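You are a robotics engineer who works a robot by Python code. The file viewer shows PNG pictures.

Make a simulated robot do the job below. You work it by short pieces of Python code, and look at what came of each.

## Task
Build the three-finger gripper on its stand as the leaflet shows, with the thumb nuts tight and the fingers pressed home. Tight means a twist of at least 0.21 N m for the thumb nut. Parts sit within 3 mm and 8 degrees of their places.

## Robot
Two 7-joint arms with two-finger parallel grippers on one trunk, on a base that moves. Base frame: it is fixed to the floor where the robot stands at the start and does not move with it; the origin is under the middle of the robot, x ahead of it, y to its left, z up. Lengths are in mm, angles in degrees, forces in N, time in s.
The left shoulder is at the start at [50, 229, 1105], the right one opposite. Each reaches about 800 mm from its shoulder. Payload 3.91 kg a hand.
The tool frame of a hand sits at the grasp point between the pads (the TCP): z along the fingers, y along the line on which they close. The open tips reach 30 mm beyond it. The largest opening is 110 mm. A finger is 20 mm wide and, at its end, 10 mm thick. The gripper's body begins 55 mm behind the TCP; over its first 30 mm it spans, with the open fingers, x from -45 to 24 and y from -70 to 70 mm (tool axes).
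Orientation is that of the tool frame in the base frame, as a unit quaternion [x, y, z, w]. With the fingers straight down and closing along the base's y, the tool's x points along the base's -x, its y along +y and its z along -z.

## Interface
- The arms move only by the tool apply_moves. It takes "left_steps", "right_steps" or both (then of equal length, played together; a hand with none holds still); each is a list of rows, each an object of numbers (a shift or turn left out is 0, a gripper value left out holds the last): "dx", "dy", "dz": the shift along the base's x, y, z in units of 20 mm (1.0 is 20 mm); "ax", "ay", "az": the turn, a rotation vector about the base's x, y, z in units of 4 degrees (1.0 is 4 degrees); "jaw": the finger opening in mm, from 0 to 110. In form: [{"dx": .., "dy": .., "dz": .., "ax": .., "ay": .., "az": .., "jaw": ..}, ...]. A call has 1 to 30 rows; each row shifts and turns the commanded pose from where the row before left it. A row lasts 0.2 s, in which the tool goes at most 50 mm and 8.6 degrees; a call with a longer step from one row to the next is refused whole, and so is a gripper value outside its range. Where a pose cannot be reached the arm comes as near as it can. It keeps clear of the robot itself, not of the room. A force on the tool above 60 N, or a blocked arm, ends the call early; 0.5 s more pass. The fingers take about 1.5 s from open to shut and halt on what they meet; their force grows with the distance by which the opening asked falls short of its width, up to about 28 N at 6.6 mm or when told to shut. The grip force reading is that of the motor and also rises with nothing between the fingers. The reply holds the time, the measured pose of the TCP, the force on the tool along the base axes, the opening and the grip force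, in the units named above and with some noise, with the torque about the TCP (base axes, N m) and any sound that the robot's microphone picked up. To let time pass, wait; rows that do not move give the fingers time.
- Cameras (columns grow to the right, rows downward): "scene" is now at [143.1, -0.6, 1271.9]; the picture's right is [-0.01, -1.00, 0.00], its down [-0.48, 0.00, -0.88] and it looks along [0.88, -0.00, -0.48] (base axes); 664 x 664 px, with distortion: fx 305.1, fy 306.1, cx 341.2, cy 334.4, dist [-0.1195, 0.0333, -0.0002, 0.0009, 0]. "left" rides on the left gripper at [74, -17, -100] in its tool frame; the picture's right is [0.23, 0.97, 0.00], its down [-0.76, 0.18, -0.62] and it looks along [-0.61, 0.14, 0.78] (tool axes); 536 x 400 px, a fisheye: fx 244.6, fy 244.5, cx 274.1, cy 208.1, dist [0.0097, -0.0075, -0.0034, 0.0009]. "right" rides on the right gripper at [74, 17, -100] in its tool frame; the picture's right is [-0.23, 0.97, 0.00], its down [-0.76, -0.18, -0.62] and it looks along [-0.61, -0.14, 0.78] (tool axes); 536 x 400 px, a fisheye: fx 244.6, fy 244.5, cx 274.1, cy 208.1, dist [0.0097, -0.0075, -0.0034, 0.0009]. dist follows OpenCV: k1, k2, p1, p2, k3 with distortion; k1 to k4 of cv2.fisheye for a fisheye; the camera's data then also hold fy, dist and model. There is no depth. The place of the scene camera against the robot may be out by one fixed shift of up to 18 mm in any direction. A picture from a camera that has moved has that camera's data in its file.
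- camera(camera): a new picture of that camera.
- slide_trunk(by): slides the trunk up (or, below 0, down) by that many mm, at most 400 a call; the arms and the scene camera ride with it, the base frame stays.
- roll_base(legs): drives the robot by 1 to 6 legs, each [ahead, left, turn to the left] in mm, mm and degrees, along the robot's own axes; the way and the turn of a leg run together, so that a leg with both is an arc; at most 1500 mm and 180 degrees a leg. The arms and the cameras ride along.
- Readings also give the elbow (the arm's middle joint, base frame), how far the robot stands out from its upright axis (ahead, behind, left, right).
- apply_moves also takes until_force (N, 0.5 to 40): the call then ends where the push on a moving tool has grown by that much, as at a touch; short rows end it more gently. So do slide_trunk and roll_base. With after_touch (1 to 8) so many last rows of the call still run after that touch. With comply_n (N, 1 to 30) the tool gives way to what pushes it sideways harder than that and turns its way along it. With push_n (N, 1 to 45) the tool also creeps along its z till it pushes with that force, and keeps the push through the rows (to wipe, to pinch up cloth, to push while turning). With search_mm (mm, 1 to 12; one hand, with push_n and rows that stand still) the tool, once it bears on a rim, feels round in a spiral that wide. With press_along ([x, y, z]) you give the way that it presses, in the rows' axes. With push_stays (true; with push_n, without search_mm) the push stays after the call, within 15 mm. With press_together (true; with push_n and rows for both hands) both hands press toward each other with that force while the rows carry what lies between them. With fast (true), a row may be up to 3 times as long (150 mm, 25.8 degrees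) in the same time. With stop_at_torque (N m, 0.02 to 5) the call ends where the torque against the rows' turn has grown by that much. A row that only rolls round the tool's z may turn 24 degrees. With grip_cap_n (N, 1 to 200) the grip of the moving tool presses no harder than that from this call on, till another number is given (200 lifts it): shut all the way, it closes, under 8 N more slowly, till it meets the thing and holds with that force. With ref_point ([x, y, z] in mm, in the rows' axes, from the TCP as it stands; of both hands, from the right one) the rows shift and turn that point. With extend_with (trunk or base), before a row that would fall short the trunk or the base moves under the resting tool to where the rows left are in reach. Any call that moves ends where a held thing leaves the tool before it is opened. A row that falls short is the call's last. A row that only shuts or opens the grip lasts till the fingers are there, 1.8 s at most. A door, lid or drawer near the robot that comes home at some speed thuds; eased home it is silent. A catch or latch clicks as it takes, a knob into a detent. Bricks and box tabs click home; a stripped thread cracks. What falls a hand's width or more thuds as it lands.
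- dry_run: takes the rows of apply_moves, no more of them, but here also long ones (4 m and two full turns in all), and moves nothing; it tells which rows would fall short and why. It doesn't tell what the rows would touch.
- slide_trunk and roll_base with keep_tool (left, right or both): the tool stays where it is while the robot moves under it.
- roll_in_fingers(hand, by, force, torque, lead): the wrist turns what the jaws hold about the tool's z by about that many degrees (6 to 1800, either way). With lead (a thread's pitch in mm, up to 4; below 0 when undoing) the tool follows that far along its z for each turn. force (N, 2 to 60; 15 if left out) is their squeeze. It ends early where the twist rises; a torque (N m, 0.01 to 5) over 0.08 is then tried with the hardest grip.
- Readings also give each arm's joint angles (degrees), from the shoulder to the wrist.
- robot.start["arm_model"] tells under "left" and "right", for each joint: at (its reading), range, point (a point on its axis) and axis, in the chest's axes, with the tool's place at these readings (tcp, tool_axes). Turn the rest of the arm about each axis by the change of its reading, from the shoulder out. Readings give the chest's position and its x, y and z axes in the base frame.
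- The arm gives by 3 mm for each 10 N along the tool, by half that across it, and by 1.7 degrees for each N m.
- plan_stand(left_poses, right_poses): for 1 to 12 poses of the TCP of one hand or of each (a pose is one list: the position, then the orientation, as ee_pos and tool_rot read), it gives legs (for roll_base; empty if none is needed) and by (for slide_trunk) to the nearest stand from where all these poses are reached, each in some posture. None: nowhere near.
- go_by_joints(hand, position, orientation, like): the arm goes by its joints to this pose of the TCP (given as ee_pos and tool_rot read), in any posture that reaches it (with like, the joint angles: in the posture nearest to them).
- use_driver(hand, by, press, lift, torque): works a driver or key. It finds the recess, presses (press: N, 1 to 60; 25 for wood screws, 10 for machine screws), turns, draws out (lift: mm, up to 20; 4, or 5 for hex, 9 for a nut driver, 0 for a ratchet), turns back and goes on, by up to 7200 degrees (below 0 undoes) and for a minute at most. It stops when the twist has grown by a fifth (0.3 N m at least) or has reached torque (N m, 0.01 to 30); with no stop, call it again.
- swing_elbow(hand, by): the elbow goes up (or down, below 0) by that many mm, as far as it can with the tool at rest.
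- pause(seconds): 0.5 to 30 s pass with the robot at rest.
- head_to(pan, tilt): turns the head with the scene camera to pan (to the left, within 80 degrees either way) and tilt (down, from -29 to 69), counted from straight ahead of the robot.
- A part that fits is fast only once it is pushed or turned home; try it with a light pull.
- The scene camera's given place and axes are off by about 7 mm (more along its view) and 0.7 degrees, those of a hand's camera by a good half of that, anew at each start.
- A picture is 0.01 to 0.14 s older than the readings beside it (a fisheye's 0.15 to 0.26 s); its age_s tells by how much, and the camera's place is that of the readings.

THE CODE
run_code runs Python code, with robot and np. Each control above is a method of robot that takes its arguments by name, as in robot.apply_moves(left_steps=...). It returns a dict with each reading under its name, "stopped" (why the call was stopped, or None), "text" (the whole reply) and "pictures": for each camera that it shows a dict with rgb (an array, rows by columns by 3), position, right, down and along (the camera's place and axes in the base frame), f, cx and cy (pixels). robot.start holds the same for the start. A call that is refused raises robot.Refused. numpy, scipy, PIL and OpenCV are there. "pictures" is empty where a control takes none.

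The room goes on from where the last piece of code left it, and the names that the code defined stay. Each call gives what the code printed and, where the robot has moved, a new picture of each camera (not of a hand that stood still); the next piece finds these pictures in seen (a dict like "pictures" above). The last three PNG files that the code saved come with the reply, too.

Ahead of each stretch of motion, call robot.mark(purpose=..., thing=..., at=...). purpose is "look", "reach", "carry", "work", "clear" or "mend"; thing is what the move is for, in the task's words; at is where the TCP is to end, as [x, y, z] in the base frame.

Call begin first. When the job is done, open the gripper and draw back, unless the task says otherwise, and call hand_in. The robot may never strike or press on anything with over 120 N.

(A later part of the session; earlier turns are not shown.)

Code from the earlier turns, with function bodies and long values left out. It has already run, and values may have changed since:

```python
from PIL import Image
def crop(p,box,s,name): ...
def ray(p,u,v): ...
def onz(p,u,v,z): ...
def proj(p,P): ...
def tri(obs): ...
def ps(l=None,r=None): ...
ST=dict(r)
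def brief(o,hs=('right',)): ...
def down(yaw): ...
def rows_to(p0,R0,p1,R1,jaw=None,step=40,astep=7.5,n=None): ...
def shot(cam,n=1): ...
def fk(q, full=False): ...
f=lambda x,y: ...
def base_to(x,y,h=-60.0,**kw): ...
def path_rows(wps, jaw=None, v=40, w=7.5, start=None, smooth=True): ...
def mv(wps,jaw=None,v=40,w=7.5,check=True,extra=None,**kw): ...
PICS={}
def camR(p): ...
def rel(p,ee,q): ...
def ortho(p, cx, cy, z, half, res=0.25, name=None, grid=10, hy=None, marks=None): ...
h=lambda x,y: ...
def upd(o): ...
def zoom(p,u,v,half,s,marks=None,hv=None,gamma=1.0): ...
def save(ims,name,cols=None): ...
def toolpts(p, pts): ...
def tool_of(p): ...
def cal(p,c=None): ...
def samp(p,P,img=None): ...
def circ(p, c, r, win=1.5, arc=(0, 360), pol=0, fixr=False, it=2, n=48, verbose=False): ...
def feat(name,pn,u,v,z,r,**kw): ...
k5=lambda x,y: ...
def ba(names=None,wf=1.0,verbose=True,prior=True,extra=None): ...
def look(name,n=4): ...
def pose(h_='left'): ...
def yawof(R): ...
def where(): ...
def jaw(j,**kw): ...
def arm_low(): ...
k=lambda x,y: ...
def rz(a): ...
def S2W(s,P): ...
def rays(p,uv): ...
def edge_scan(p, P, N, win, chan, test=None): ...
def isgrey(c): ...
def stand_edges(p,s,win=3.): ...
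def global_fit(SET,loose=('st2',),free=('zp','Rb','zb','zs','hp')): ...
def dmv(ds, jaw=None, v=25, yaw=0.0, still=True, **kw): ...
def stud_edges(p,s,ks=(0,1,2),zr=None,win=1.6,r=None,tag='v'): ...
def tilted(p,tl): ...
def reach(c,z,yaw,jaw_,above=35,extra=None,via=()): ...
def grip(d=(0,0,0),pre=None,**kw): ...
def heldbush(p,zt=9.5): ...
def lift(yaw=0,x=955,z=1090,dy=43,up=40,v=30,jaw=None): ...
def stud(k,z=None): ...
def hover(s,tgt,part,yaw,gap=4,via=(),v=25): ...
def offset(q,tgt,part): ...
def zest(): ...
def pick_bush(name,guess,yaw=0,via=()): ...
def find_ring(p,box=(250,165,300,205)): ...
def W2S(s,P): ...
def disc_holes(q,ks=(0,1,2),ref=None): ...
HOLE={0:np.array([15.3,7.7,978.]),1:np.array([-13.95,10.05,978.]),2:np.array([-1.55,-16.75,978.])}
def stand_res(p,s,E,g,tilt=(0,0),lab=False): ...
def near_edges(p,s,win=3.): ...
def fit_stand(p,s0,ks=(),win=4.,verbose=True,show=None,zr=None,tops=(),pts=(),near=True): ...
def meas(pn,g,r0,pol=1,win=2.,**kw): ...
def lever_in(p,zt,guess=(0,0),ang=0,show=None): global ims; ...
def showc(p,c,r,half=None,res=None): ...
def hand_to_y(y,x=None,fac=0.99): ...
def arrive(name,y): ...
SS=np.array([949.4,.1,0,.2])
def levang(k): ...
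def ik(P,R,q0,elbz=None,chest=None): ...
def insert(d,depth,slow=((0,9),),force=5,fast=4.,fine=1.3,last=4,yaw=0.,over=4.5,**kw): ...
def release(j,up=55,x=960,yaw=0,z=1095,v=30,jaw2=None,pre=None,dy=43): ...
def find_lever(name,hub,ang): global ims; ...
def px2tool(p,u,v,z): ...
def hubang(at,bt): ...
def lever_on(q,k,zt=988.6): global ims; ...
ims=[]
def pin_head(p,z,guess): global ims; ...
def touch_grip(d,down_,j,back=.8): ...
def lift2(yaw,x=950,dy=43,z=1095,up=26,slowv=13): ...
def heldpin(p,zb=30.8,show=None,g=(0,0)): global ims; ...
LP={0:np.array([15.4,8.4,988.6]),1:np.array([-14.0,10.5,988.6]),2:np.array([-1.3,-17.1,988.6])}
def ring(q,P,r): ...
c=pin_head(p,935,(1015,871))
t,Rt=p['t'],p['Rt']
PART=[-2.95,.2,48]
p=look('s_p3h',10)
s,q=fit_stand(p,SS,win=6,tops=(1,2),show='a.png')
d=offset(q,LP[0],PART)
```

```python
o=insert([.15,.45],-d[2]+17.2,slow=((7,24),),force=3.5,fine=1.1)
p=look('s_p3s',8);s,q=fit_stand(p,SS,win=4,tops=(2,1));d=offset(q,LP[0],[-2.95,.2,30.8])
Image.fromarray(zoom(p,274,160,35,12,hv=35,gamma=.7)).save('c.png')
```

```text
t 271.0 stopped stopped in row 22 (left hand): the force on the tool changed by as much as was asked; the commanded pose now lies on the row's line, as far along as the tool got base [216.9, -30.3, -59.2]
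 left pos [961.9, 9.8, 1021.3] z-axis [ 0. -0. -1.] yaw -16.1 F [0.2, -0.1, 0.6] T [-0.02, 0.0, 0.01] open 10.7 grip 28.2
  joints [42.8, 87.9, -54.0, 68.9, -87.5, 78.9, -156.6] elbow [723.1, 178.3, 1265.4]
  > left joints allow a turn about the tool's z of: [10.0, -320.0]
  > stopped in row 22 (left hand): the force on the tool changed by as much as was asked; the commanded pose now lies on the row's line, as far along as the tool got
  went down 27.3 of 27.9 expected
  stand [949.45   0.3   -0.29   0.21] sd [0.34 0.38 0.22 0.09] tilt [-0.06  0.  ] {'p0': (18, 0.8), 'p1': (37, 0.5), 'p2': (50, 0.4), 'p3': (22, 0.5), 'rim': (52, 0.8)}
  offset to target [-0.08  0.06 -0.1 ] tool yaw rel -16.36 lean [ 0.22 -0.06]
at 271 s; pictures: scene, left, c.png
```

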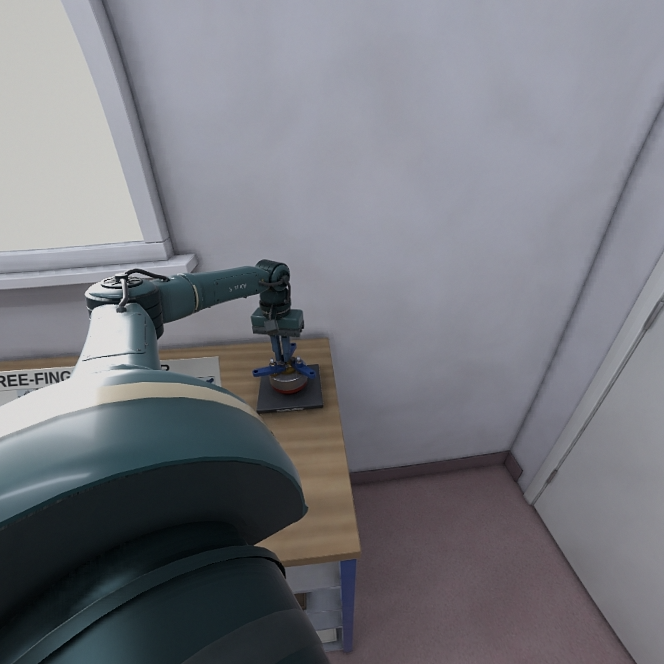

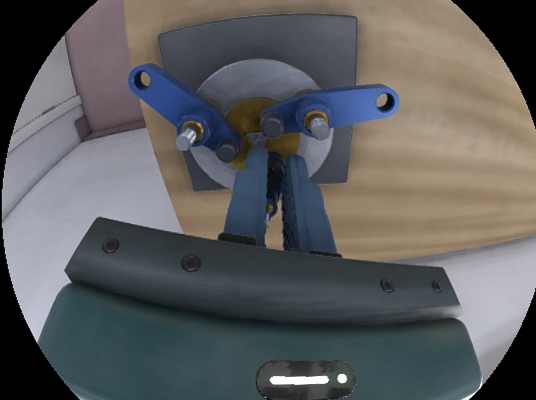

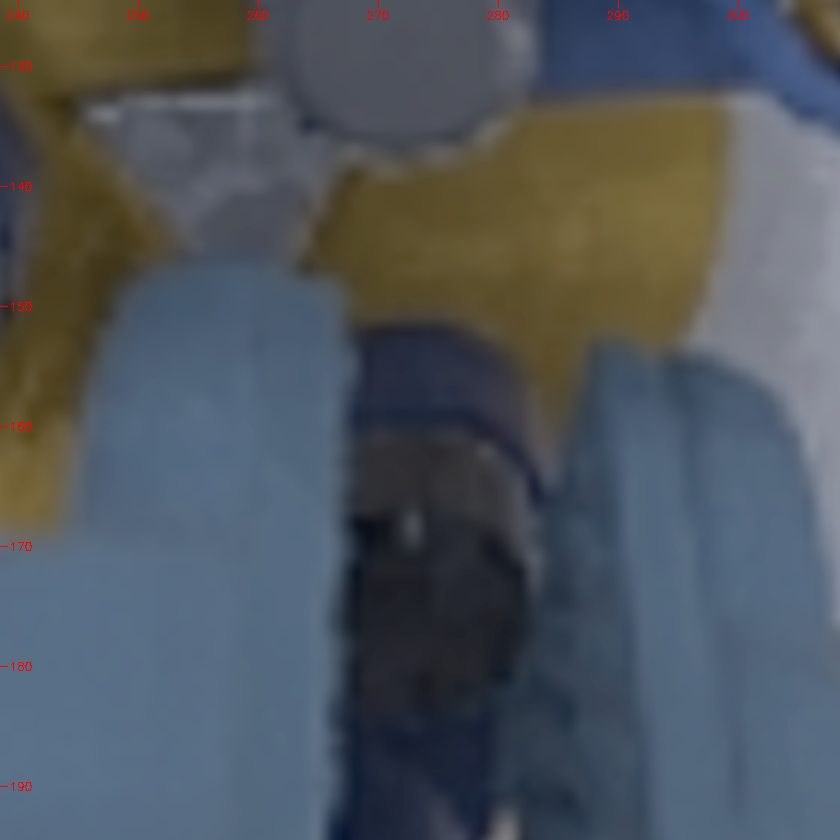

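```python
ims=[ortho(PICS[n],862,756,909,50,.2) for n in ('b3e','l2g','p1g','b3d','p1i','l1g')]
save(ims,'a.png',3)
print([PICS[n]['position'] for n in ('b3e','l2g','p1g','b3d','p1i','l1g')])
```

```text
[array([ 823.92,  628.63, 1043.6 ]), array([ 745.42,  684.54, 1043.34]), array([1046.61,  726.68, 1071.32]), array([ 906.03,  616.24, 1178.12]), array([ 980.02,  702.79, 1195.03]), array([ 972.32,  853.41, 1044.95])]
at 271 s; pictures: a.png
```

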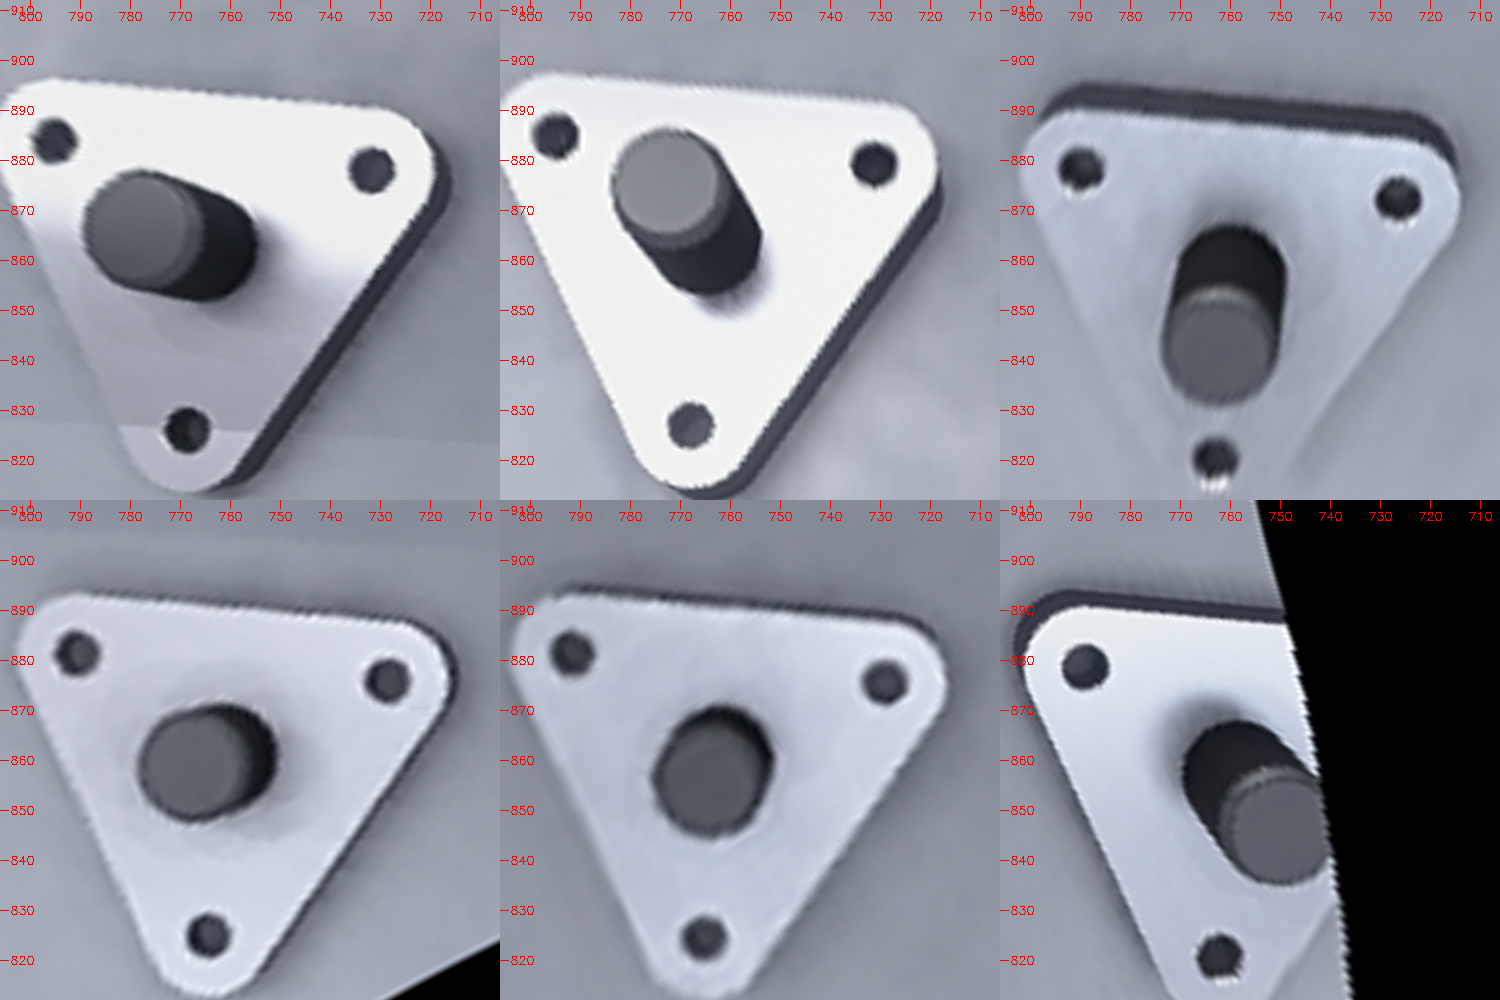

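```python
robot.mark(purpose='clear',thing='drive pin',at=[940,10,1095])
release(17,up=36,x=935,yaw=40,dy=43,jaw2=36)
o=upd(robot.pause(seconds=.5))
p=look('s_p3r',6);s,q=fit_stand(p,SS,win=5,tops=(0,1,2),show='b.png')
for k_ in range(3):
    for z in (997.6,):
        cam=q['position'];P=S2W(s,HOLE[k_]*[1,1,0]+[0,0,z])[0];ims=[]
        c=meas(q,P,4.6,pol=0,win=1.2);print('pin',k_,W2S(s,c)[0]-HOLE[k_])
robot.mark(purpose='reach',thing='cover',at=[861,762,942])
hand_to_y(745)
reach([861,762],957,55.6,36,above=30)
p=look('cg',8)
def cover_in(p,zt,g=(0,0),ang=0,show=None,ks=(0,1,2)):
    global ims;ims=[];t,Rt=p['t'],p['Rt'];H_={}
    for k_ in ks:
        n0=rz(ang+(180,60,-60)[k_])@[36,0,0]+[g[0],g[1],zt]
        H_[k_]=Rt.T@(meas(p,t+Rt@n0,4.5,win=3)-t)
    a,b=H_[1],H_[2];L=np.linalg.norm(a-b);an=np.degrees(np.arctan2(*(a-b)[1::-1]))-90
    ctr=(a+b)/2-rz(an)@[18*L/62.35,0,0]
    print('  cover holes',H_,'L %.2f angle %.2f centre'%(L,an),ctr)
    if show: save([np.vstack(ims),zoom(p,274,160,90,5,hv=90)],show)
    return ctr,an,L
ctr,an,L=cover_in(p,zest()-911.3,show='a.png')
```

```text
t 273.9 stopped None base [216.9, -30.2, -59.2]
 left pos [937.3, 11.1, 1096.8] z-axis [ 0. -0. -1.] yaw 40.1 F [-0.7, 0.2, -0.2] T [-0.02, -0.01, -0.02] open 35.6 grip 0.1
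  joints [45.2, 95.7, -48.8, 78.9, -85.3, 87.2, -95.9] elbow [707.7, 205.8, 1301.4]
  > left joints allow a turn about the tool's z of: [70.0, -260.0]
  stand [950.91   0.5   -0.91   0.14] sd [0.39 0.66 0.26 0.11] tilt [-0.19 -0.12] {'p0': (25, 0.3), 'p1': (38, 0.4), 'p2': (48, 0.4), 'p3': (48, 0.5), 'rim': (64, 0.5), 's0': (2, 2.7), 's1': (2, 1.4)}
   [966.04   9.2  996.69] r 5.03 e 0.16 n 30
pin 0 [-0.15  0.97 19.6 ]
   [937.08  11.44 996.69] r 5.22 e 0.17 n 38
pin 1 [ 0.14  0.92 19.6 ]
   [949.68 -15.83 996.69] r 5.38 e 0.21 n 42
pin 2 [ 0.28  0.42 19.6 ]
  arm centre line to leaflet top edge 135 shoulder [ 442.54   47.3  1277.9 ] elbow [ 708.32  206.89 1298.36] wrist [ 937.82   12.98 1286.31]
t 278.7 stopped None base [229.7, 702.2, -60.1]
 left pos [947.3, 731.6, 1095.7] z-axis [-0. -0. -1.] yaw 39.4 F [-0.3, -0.1, -0.7] T [0.02, 0.0, -0.05] open 35.6 grip 0.0
  joints [45.2, 95.7, -48.8, 78.9, -85.3, 87.2, -96.0] elbow [721.3, 925.0, 1298.6]
t 280.5 stopped None base [229.7, 702.5, -60.1]
 left pos [861.0, 760.3, 956.4] z-axis [ 0.01  0.   -1.  ] yaw 55.5 F [-0.2, -0.4, 0.1] T [0.01, -0.01, 0.02] open 35.6 grip 0.0
  joints [34.5, 103.3, -71.7, 98.4, -83.0, 52.8, -69.6] elbow [705.3, 945.4, 1328.4]
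  > left joints allow a turn about the tool's z of: [100.0, -240.0]
   [880.42 789.95 911.5 ] r 4.40 e 0.08 n 48
   [823.68 763.98 911.11] r 4.51 e 0.09 n 48
   [874.88 727.98 911.26] r 4.54 e 0.09 n 48
  cover holes {0: array([-34.23,  -0.47,  45.08]), 1: array([19.3 , 31.59, 45.08]), 2: array([ 19.99, -31.  ,  45.08])} L 62.60 angle 0.63 centre [ 1.57  0.1  45.08]
at 281 s; pictures: scene, right, left, b.png, a.png
```

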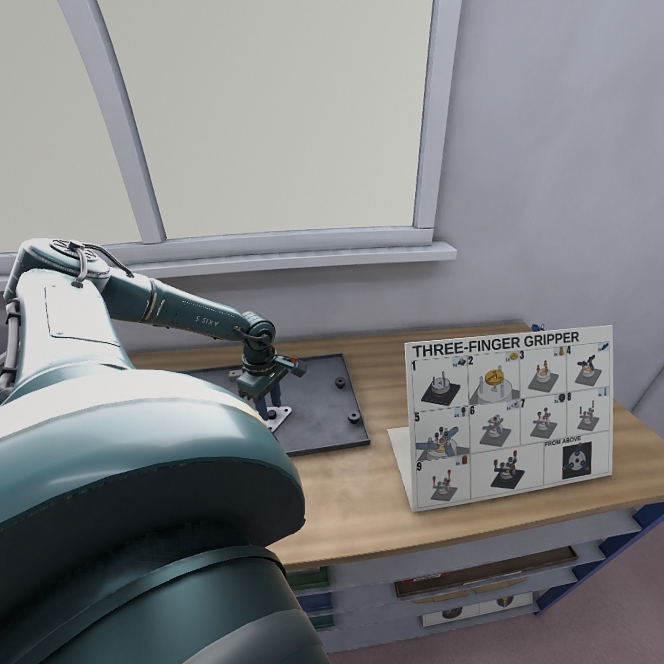

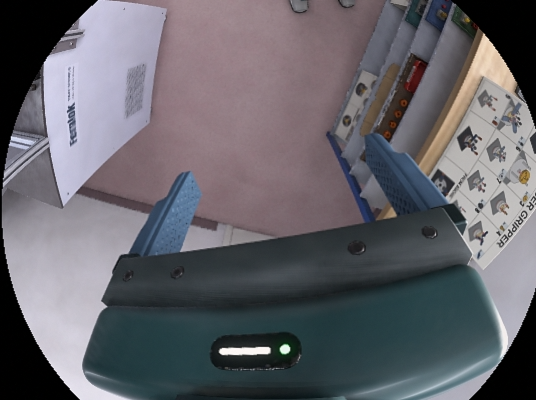

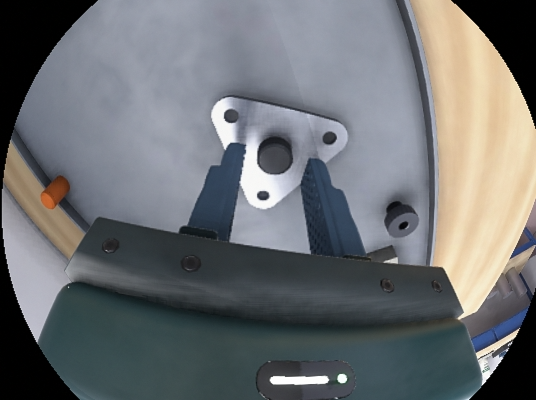

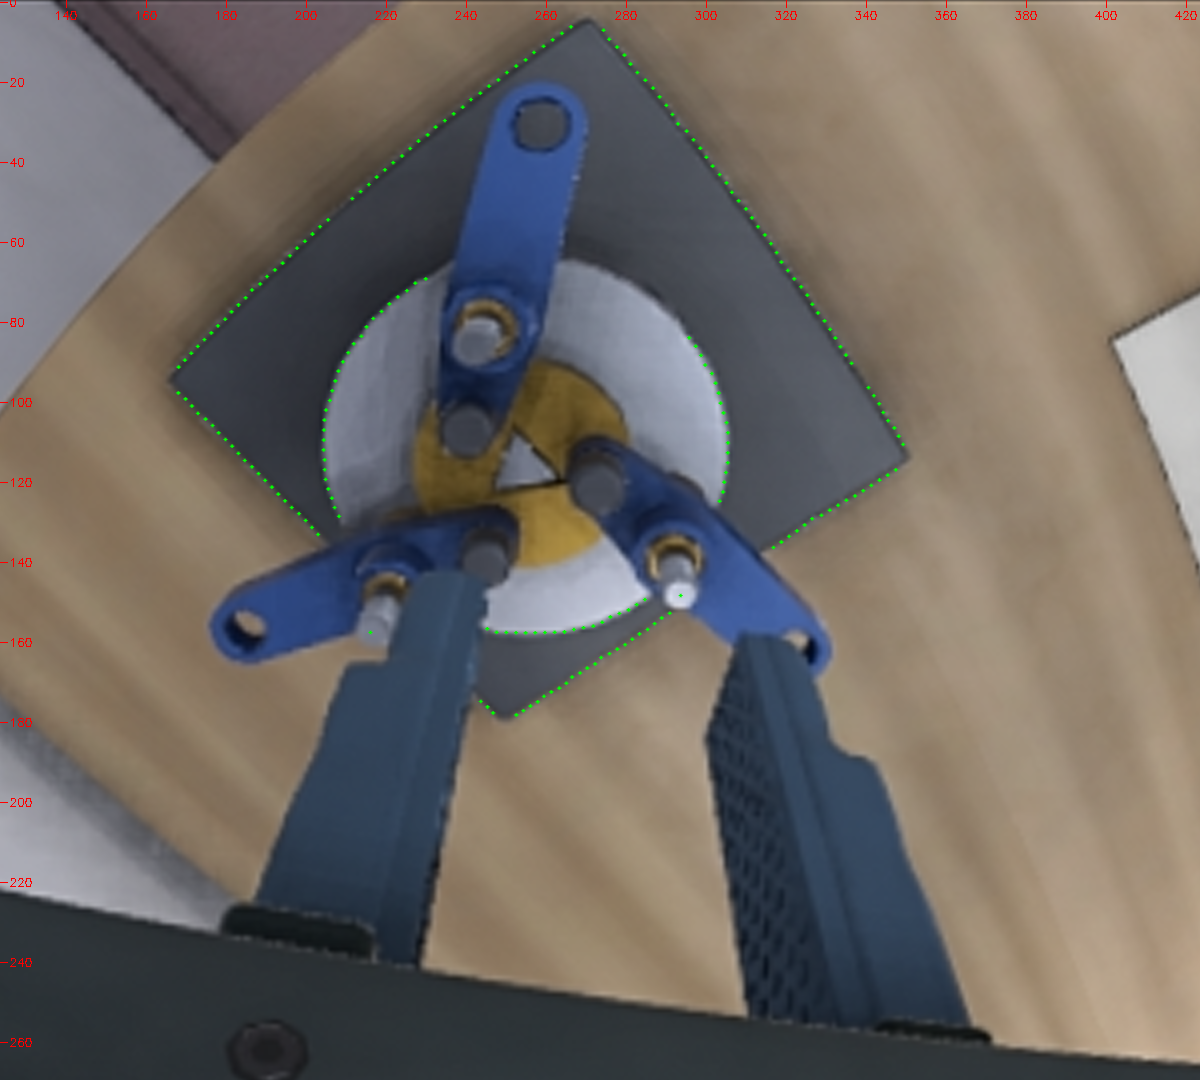

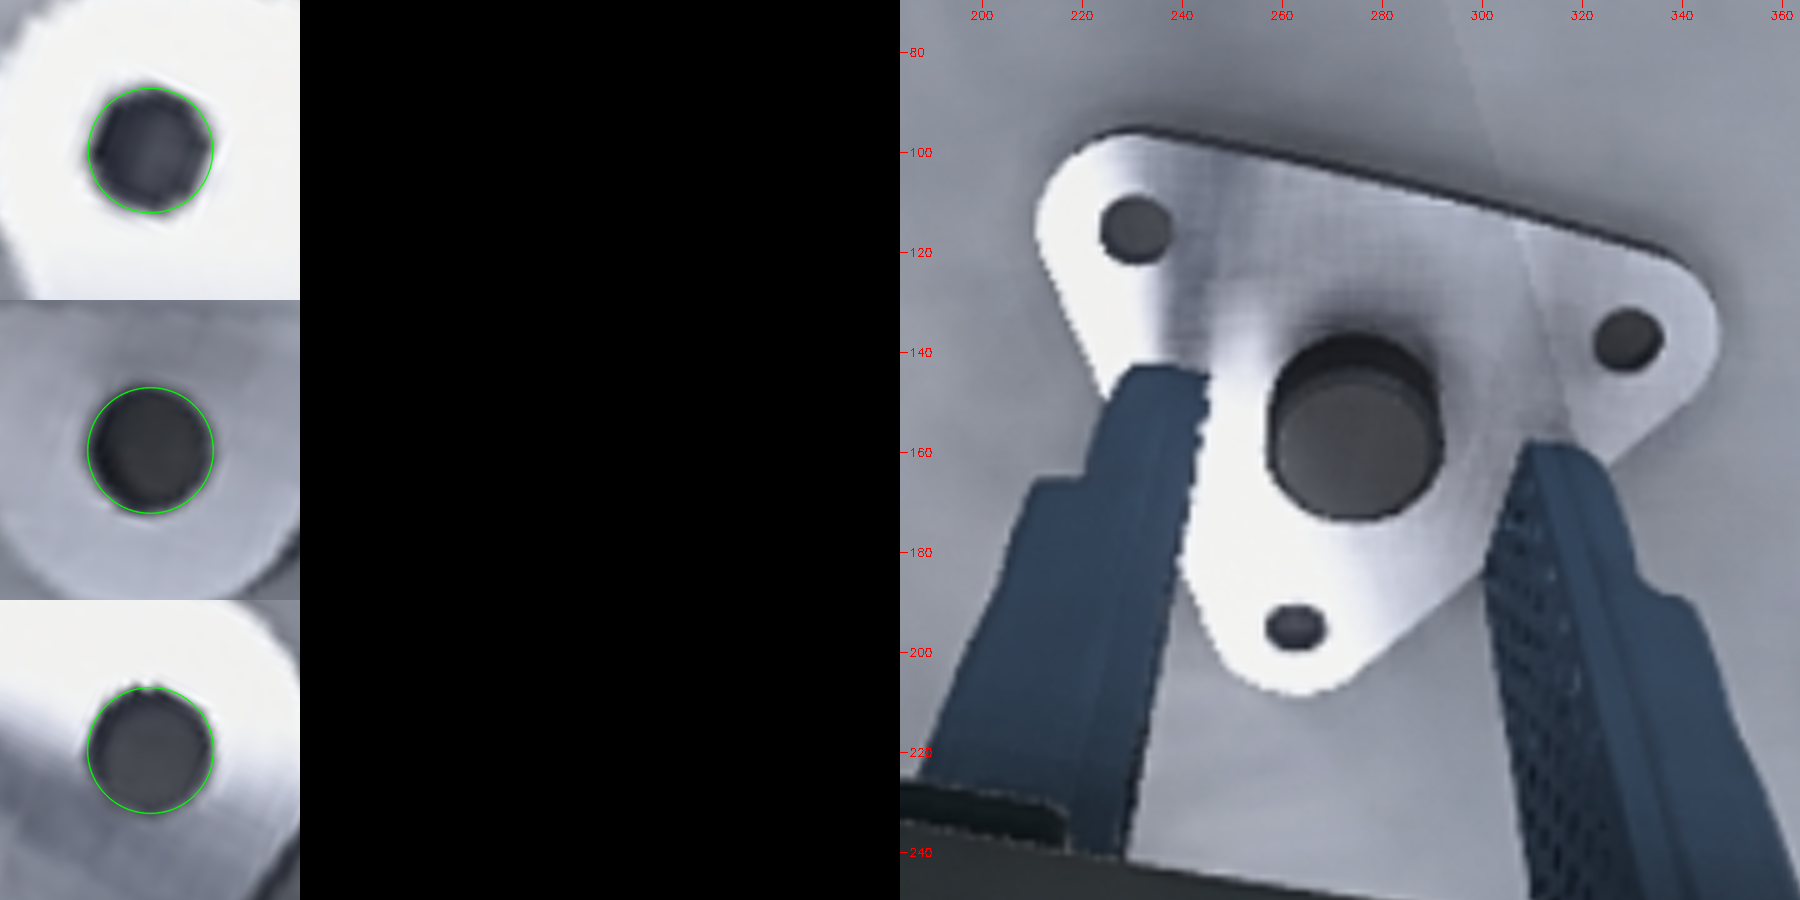

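```python
d=p['Rt']@[1.8,.1,0]*[1,1,0]
o=upd(robot.apply_moves(left_steps=[dict(dx=d[0]/20,dy=d[1]/20,dz=-6/20,jaw=30.),dict(dz=-5/20),dict(dz=-2.3/20),dict(dz=0.),dict(jaw=0.)]));brief(o,('left',))
assert 19<ST['left_opening']<24
cover_in(look('ch',6),31.2,ks=(1,2))
robot.mark(purpose='carry',thing='cover',at=[949,0,1039])
o=lift(x=950,yaw=0,dy=43,up=30,z=1095)
ctr,an,L=cover_in(look('ci',6),31.2,show='a.png');arm_low()
```

```text
t 281.9 stopped None base [229.7, 702.4, -60.1]
 left pos [860.8, 761.0, 945.1] z-axis [ 0.01 -0.   -1.  ] yaw 55.5 F [-0.3, 0.7, 1.5] T [-0.04, 0.01, -0.01] open 20.6 grip 27.9
  joints [33.8, 102.1, -72.6, 97.6, -83.3, 50.9, -69.5] elbow [709.4, 945.4, 1319.0]
  > left joints allow a turn about the tool's z of: [100.0, -240.0]
   [823.12 763.98 913.3 ] r 4.49 e 0.08 n 48
   [873.33 728.24 913.54] r 4.50 e 0.05 n 48
  cover holes {1: array([18.27, 30.99, 31.2 ]), 2: array([ 19.37, -30.64,  31.2 ])} L 61.63 angle 1.03 centre [ 1.03 -0.15 31.2 ]
t 284.3 stopped None base [229.7, 702.4, -60.1]
 left pos [966.5, 744.3, 1093.8] z-axis [-0.  0. -1.] yaw 0.2 F [0.2, -0.6, -1.0] T [-0.02, 0.0, -0.01] open 20.6 grip 27.8
  joints [43.3, 93.7, -46.1, 72.4, -86.5, 88.5, -140.0] elbow [726.2, 923.1, 1294.8]
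  > left joints allow a turn about the tool's z of: [30.0, -310.0]
   [1001.87  745.33 1062.6 ] r 4.39 e 0.13 n 48
   [ 948.82  776.71 1062.93] r 4.48 e 0.09 n 48
   [ 947.87  715.07 1062.8 ] r 4.50 e 0.09 n 48
  cover holes {0: array([-34.78,  -0.59,  31.2 ]), 1: array([18.14, 31.01, 31.2 ]), 2: array([ 19.34, -30.63,  31.21])} L 61.65 angle 1.12 centre [ 0.94 -0.16 31.2 ]
  arm centre line to leaflet top edge 129 shoulder [ 452.95  772.04 1278.07] elbow [ 724.85  921.78 1291.61] wrist [ 968.21  745.33 1283.38]
at 284 s; pictures: scene, left, a.png
```

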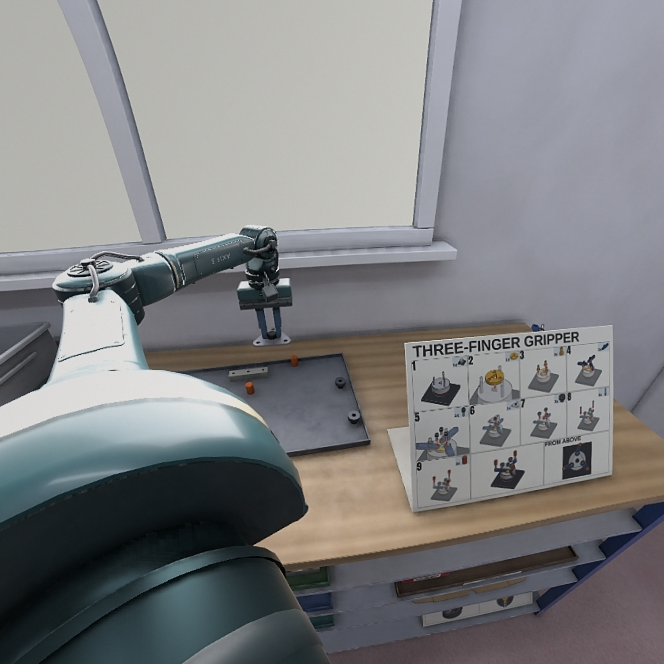

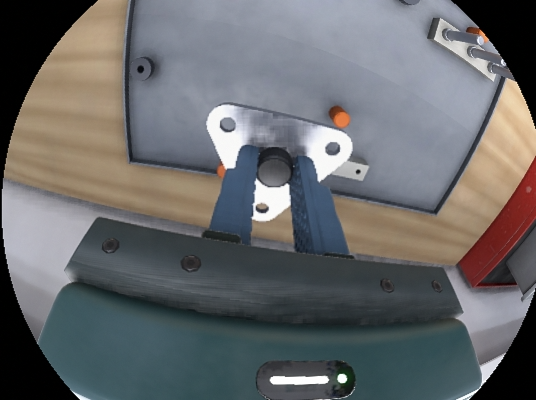

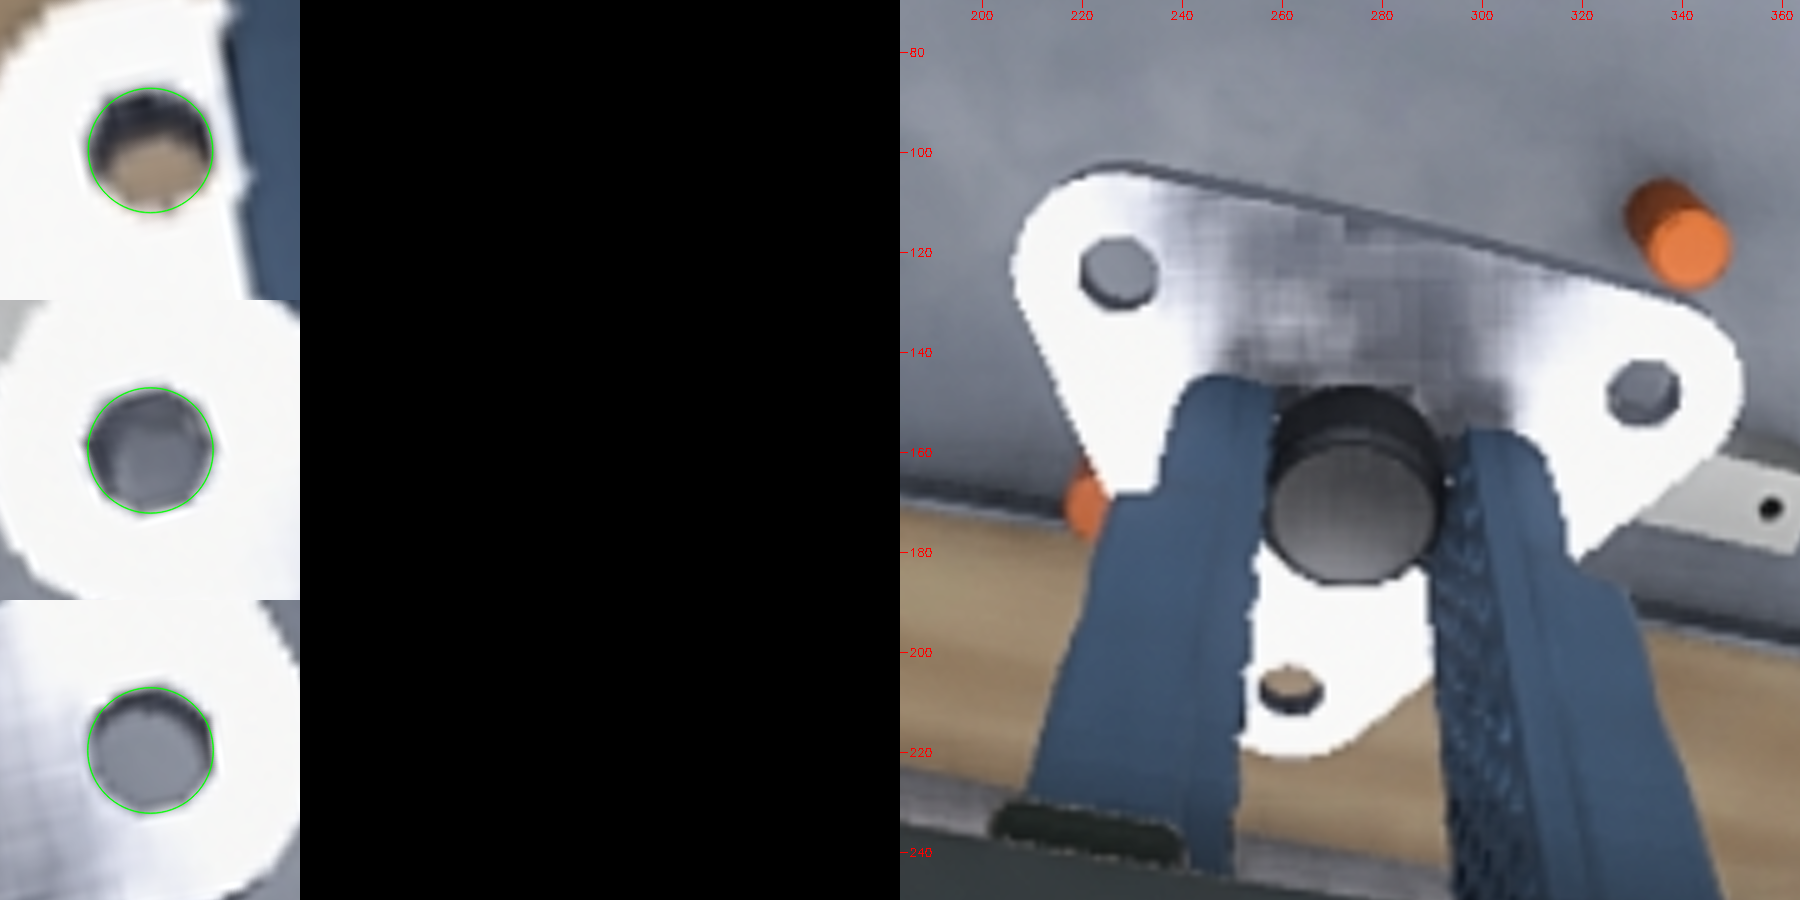

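```python
ctr,an,L=cover_in(PICS['ci'],32.7)
hand_to_y(0);o=upd(robot.pause(seconds=.5))
p=look('s_c',8);s,q=fit_stand(p,SS,win=6,tops=(1,2),show='b.png')
FH={}
for k_ in range(3):
    g=stud(k_,988.2)+rz(levang(k_))@[42,0,0];ims=[]
    try: FH[k_]=W2S(s,meas(q,S2W(s,g)[0],5.8,win=2))[0]
    except Exception as e: print(e)
print(FH)
ctr,an,L=cover_in(p,32.7)
PART=[ctr[0],ctr[1],38.7]
hover(s,[0,0,1018.4],PART,s[3]+an,gap=4,v=22)
p=look('s_ch',10);s,q=fit_stand(p,SS,win=5,show='a.png');d=offset(q,[0,0,1018.4],PART)
ctr,an,L=cover_in(p,32.7);print('dyaw',s[3]+an-yawof(q['Rt']))
for k_ in (1,2): print(k_,W2S(s,meas(q,S2W(s,FH[k_])[0],5.8,win=2))[0]-FH[k_])
```

```text
[1003.07  745.52 1061.1 ] r 4.44 e 0.14 n 48
   [ 949.4   777.26 1061.43] r 4.53 e 0.09 n 48
   [ 948.43  714.91 1061.3 ] r 4.55 e 0.09 n 48
  cover holes {0: array([-35.99,  -0.41,  32.7 ]), 1: array([17.55, 31.55, 32.7 ]), 2: array([ 18.77, -30.8 ,  32.7 ])} L 62.36 angle 1.12 centre [ 0.16  0.03 32.7 ]
  arm centre line to leaflet top edge 129 shoulder [ 452.95  772.04 1278.07] elbow [ 724.85  921.78 1291.61] wrist [ 968.21  745.33 1283.38]
t 288.6 stopped None base [224.7, -44.2, -59.8]
 left pos [959.1, -2.0, 1094.8] z-axis [-0.  0. -1.] yaw 0.2 F [0.6, 0.5, -0.7] T [0.03, 0.05, 0.0] open 20.6 grip 28.4
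  joints [43.3, 93.9, -46.2, 72.8, -86.3, 88.3, -139.7] elbow [718.4, 176.4, 1293.2]
  stand [946.62  -0.32  -0.18   0.25] sd [0.36 0.4  0.33 0.13] tilt [ 0.07 -0.05] {'p0': (5, 0.8), 'p1': (24, 0.6), 'p2': (48, 0.4), 'p3': (40, 0.4), 'rim': (34, 0.9), 's1': (2, 0.4)}
   [1021.91  -14.94  988.02] r 6.06 e 0.28 n 29
   [920.9   71.7  988.02] r 6.27 e 0.15 n 42
   [895.36 -57.69 988.02] r 5.83 e 0.15 n 48
{0: array([ 75.22, -14.95, 988.2 ]), 1: array([-25.41,  72.14, 988.2 ]), 2: array([-51.51, -57.14, 988.2 ])}
   [ 991.84   -2.62 1060.6 ] r 4.57 e 0.14 n 32
   [ 938.35   29.13 1060.94] r 4.62 e 0.09 n 48
   [ 937.61  -33.32 1060.87] r 4.44 e 0.10 n 37
  cover holes {0: array([-35.6 ,  -0.43,  32.7 ]), 1: array([17.7 , 31.64, 32.7 ]), 2: array([ 18.81, -30.8 ,  32.71])} L 62.45 angle 1.02 centre [ 0.23  0.1  32.7 ]
t 290.3 stopped None base [224.6, -44.5, -59.8]
 left pos [949.0, 1.2, 1061.4] z-axis [ 0.  0. -1.] yaw 1.0 F [-0.3, 0.5, 0.2] T [0.01, 0.01, 0.01] open 20.6 grip 28.0
  joints [40.0, 96.1, -51.5, 76.4, -82.8, 80.0, -137.5] elbow [712.3, 181.3, 1300.3]
  > left joints allow a turn about the tool's z of: [30.0, -310.0]
  stand [949.48  -0.3   -0.26   0.28] sd [0.61 0.56 0.36 0.11] tilt [-0.04 -0.08] {'p0': (12, 0.6), 'p1': (21, 0.3), 'p2': (48, 0.4), 'p3': (38, 0.4), 'rim': (16, 1.2)}
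  offset to target [ 0.43 -0.33 -4.3 ] tool yaw rel 0.88 lean [0.26 0.02]
   [ 984.71    0.31 1028.47] r 4.56 e 0.15 n 32
   [ 930.81   31.33 1028.32] r 4.58 e 0.09 n 48
   [ 930.89  -31.27 1028.27] r 4.45 e 0.09 n 48
  cover holes {0: array([-35.64,  -0.43,  32.7 ]), 1: array([17.62, 31.67, 32.7 ]), 2: array([ 18.81, -30.91,  32.7 ])} L 62.60 angle 1.08 centre [ 0.15  0.04 32.7 ]
dyaw 0.20679071449713504
   [923.79  72.65 987.94] r 6.29 e 0.12 n 45
1 [0.07 0.94 0.  ]
   [898.08 -57.69 987.94] r 5.65 e 0.13 n 46
2 [-0.16  0.    0.  ]
at 290 s; pictures: scene, right, left, b.png, a.png
```

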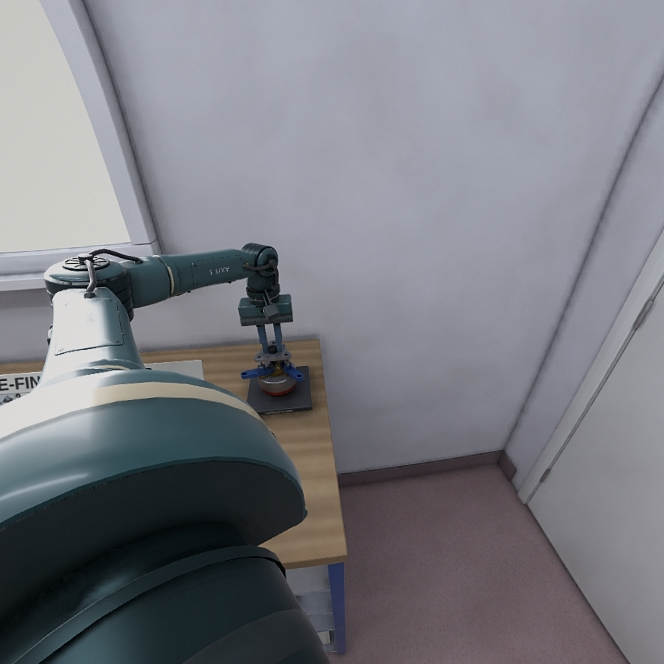

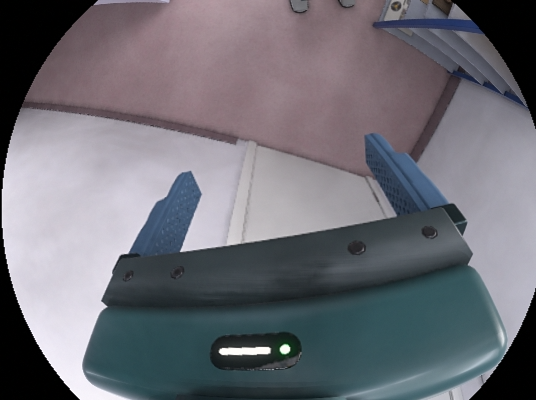

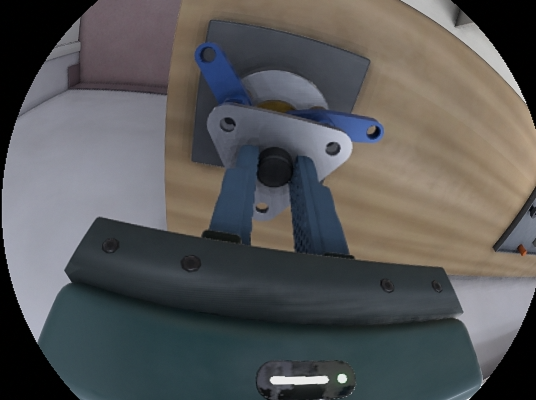

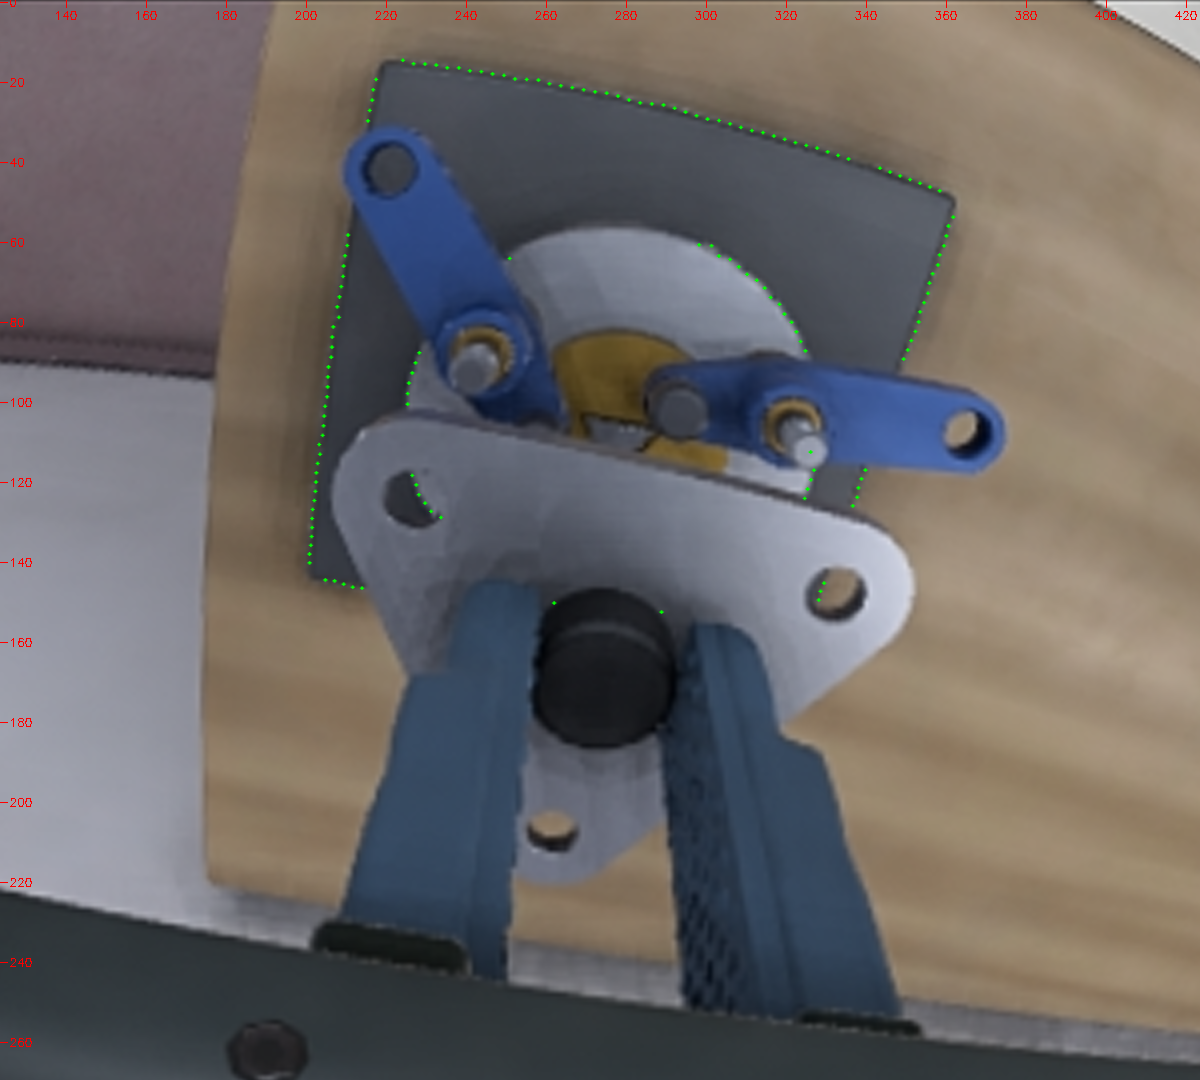

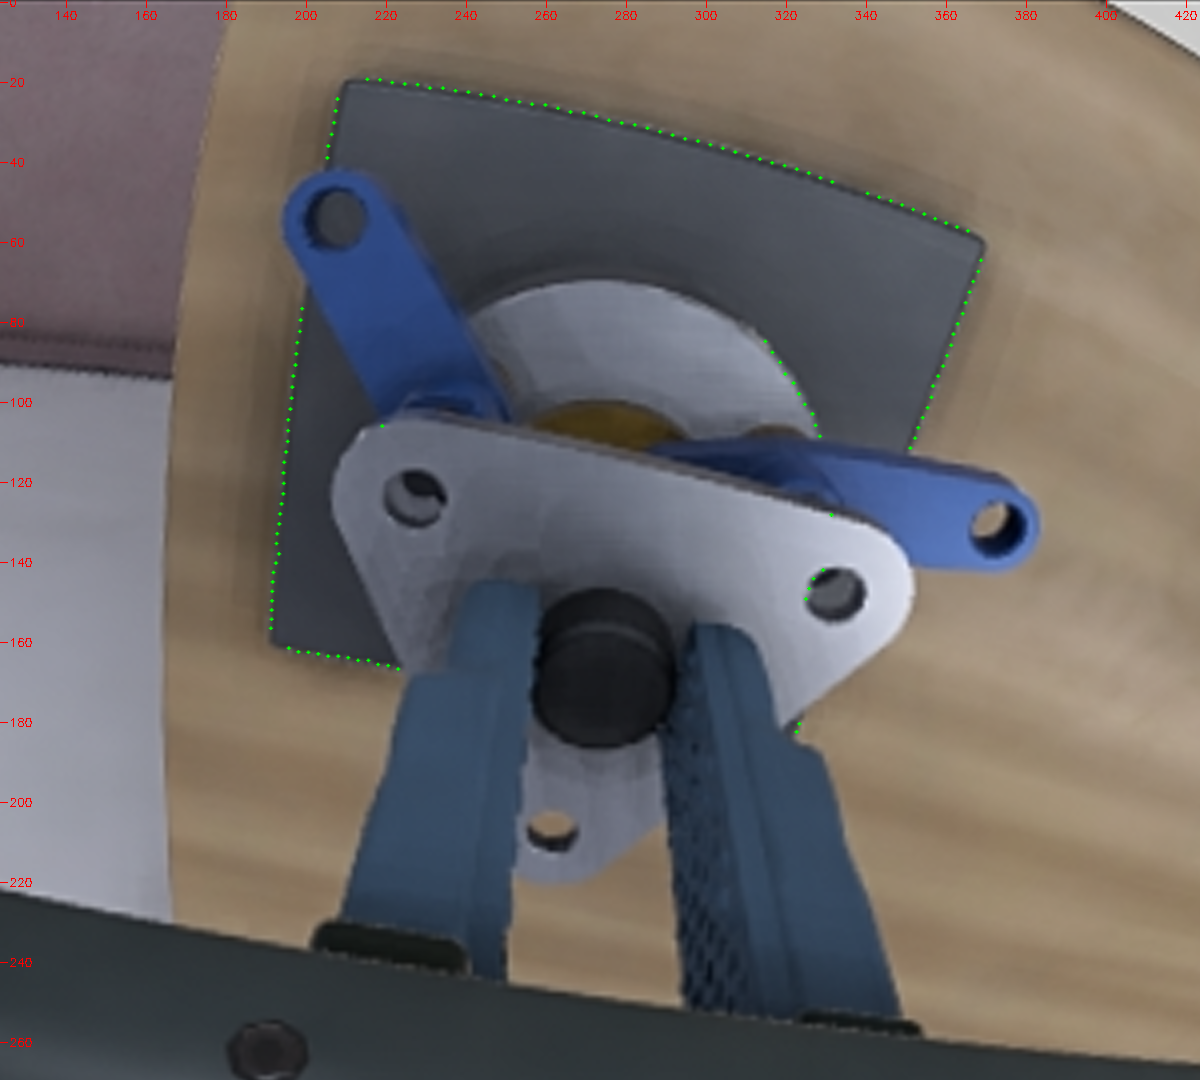

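```python
o=insert([.4,-.1],21.7,slow=((0,12),),force=4,fine=1.1,yaw=.2)
p=look('s_cs',8);s,q=fit_stand(p,SS,win=4,tops=(2,1));d=offset(q,[0,0,1001],PART)
Image.fromarray(zoom(p,274,160,90,5,hv=80)).save('c.png')
```

```text
t 294.4 stopped stopped in row 18 (left hand): the force on the tool changed by as much as was asked; the commanded pose now lies on the row's line, as far along as the tool got base [224.6, -44.5, -59.8]
 left pos [949.6, 0.2, 1042.0] z-axis [ 0.  0. -1.] yaw 1.5 F [0.0, 1.2, -0.5] T [-0.03, 0.04, -0.03] open 20.6 grip 27.3
  joints [38.7, 95.1, -53.0, 75.8, -82.5, 77.1, -137.2] elbow [718.3, 176.8, 1293.1]
  > left joints allow a turn about the tool's z of: [30.0, -310.0]
  > stopped in row 18 (left hand): the force on the tool changed by as much as was asked; the commanded pose now lies on the row's line, as far along as the tool got
  went down 19.8 of 21.7 expected
  stand [949.68   0.52  -0.06   0.17] sd [0.23 0.19 0.21 0.1 ] tilt [-0.15 -0.06] {'p0': (12, 0.3), 'p1': (25, 0.7), 'p2': (46, 0.3), 'p3': (36, 0.5), 'rim': (26, 0.9), 's2': (2, 0.0)}
  offset to target [ 0.34  0.07 -1.23] tool yaw rel 1.40 lean [ 0.24 -0.11]
at 294 s; pictures: scene, left, c.png
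```

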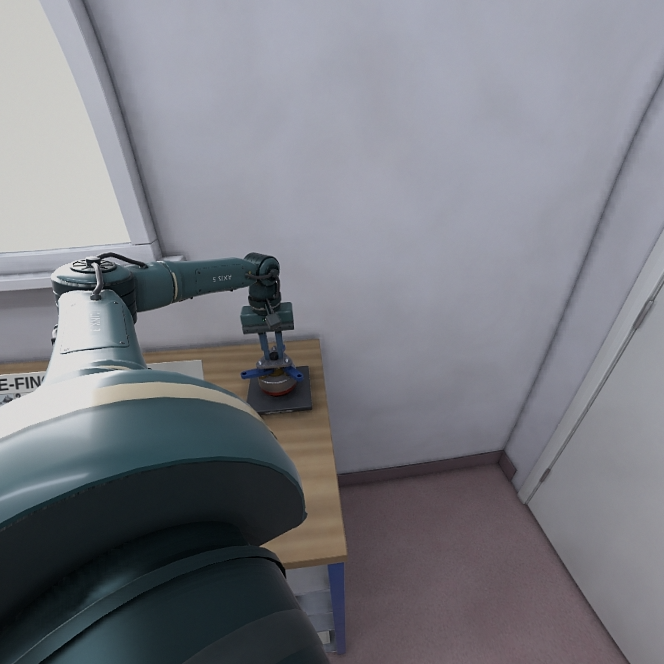

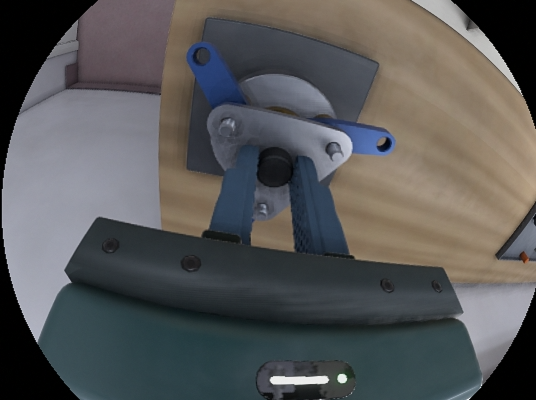

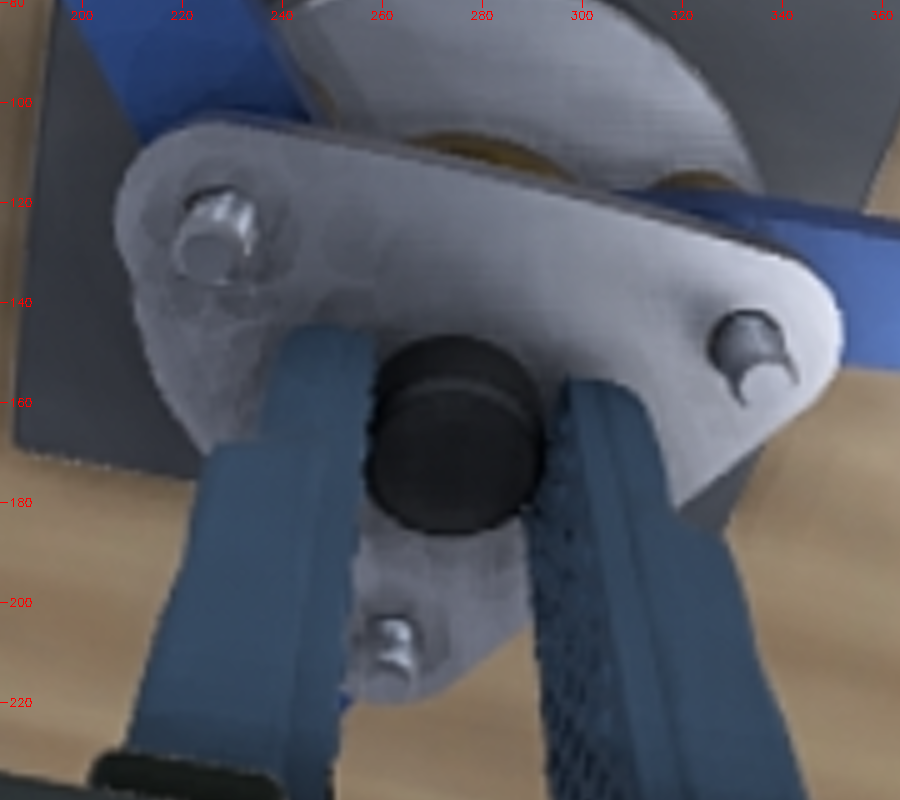

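```python
p=PICS['s_cs'];t,Rt=p['t'],p['Rt'];ims=[]
for z in (18,19,20,21,22):
    c,r,e,n=circ(p,t+Rt@[.15,0,z],10.8,pol=1,win=2.5,arc=(-60,60),fixr=True);print('knob far arc',z,Rt.T@(c-t),e,n)
c,r,e,n=circ(p,t+Rt@[.15,0,32.7],10.8,pol=1,win=2.5,arc=(130,230),fixr=True);print('knob foot',Rt.T@(c-t),e,n)
save([zoom(PICS['cg'],400,216,28,10,gamma=.6),zoom(PICS['l1g'],460,208,28,10,gamma=.6),zoom(PICS['b3e'],188,214,28,10,gamma=.6),zoom(PICS['l3g'],395,65,36,7.7,gamma=.6),zoom(PICS['b3b'],180,56,36,7.7,gamma=.6),zoom(PICS['l3g'],505,152,28,10,gamma=.6)],'a.png',3)
```

```text
knob far arc 18 [ 3.01 -0.54 17.99] 0.1011118638304076 48
knob far arc 19 [ 2.34 -0.4  18.99] 0.08653022301898705 48
knob far arc 20 [ 1.66 -0.27 20.  ] 0.09276293641318745 48
knob far arc 21 [ 0.97 -0.14 21.  ] 0.11067157372483827 48
knob far arc 22 [ 0.3   0.03 22.  ] 0.10914204615387302 48
knob foot [-0.   -0.06 32.7 ] 0.07197033309986178 48
at 294 s; pictures: a.png
```

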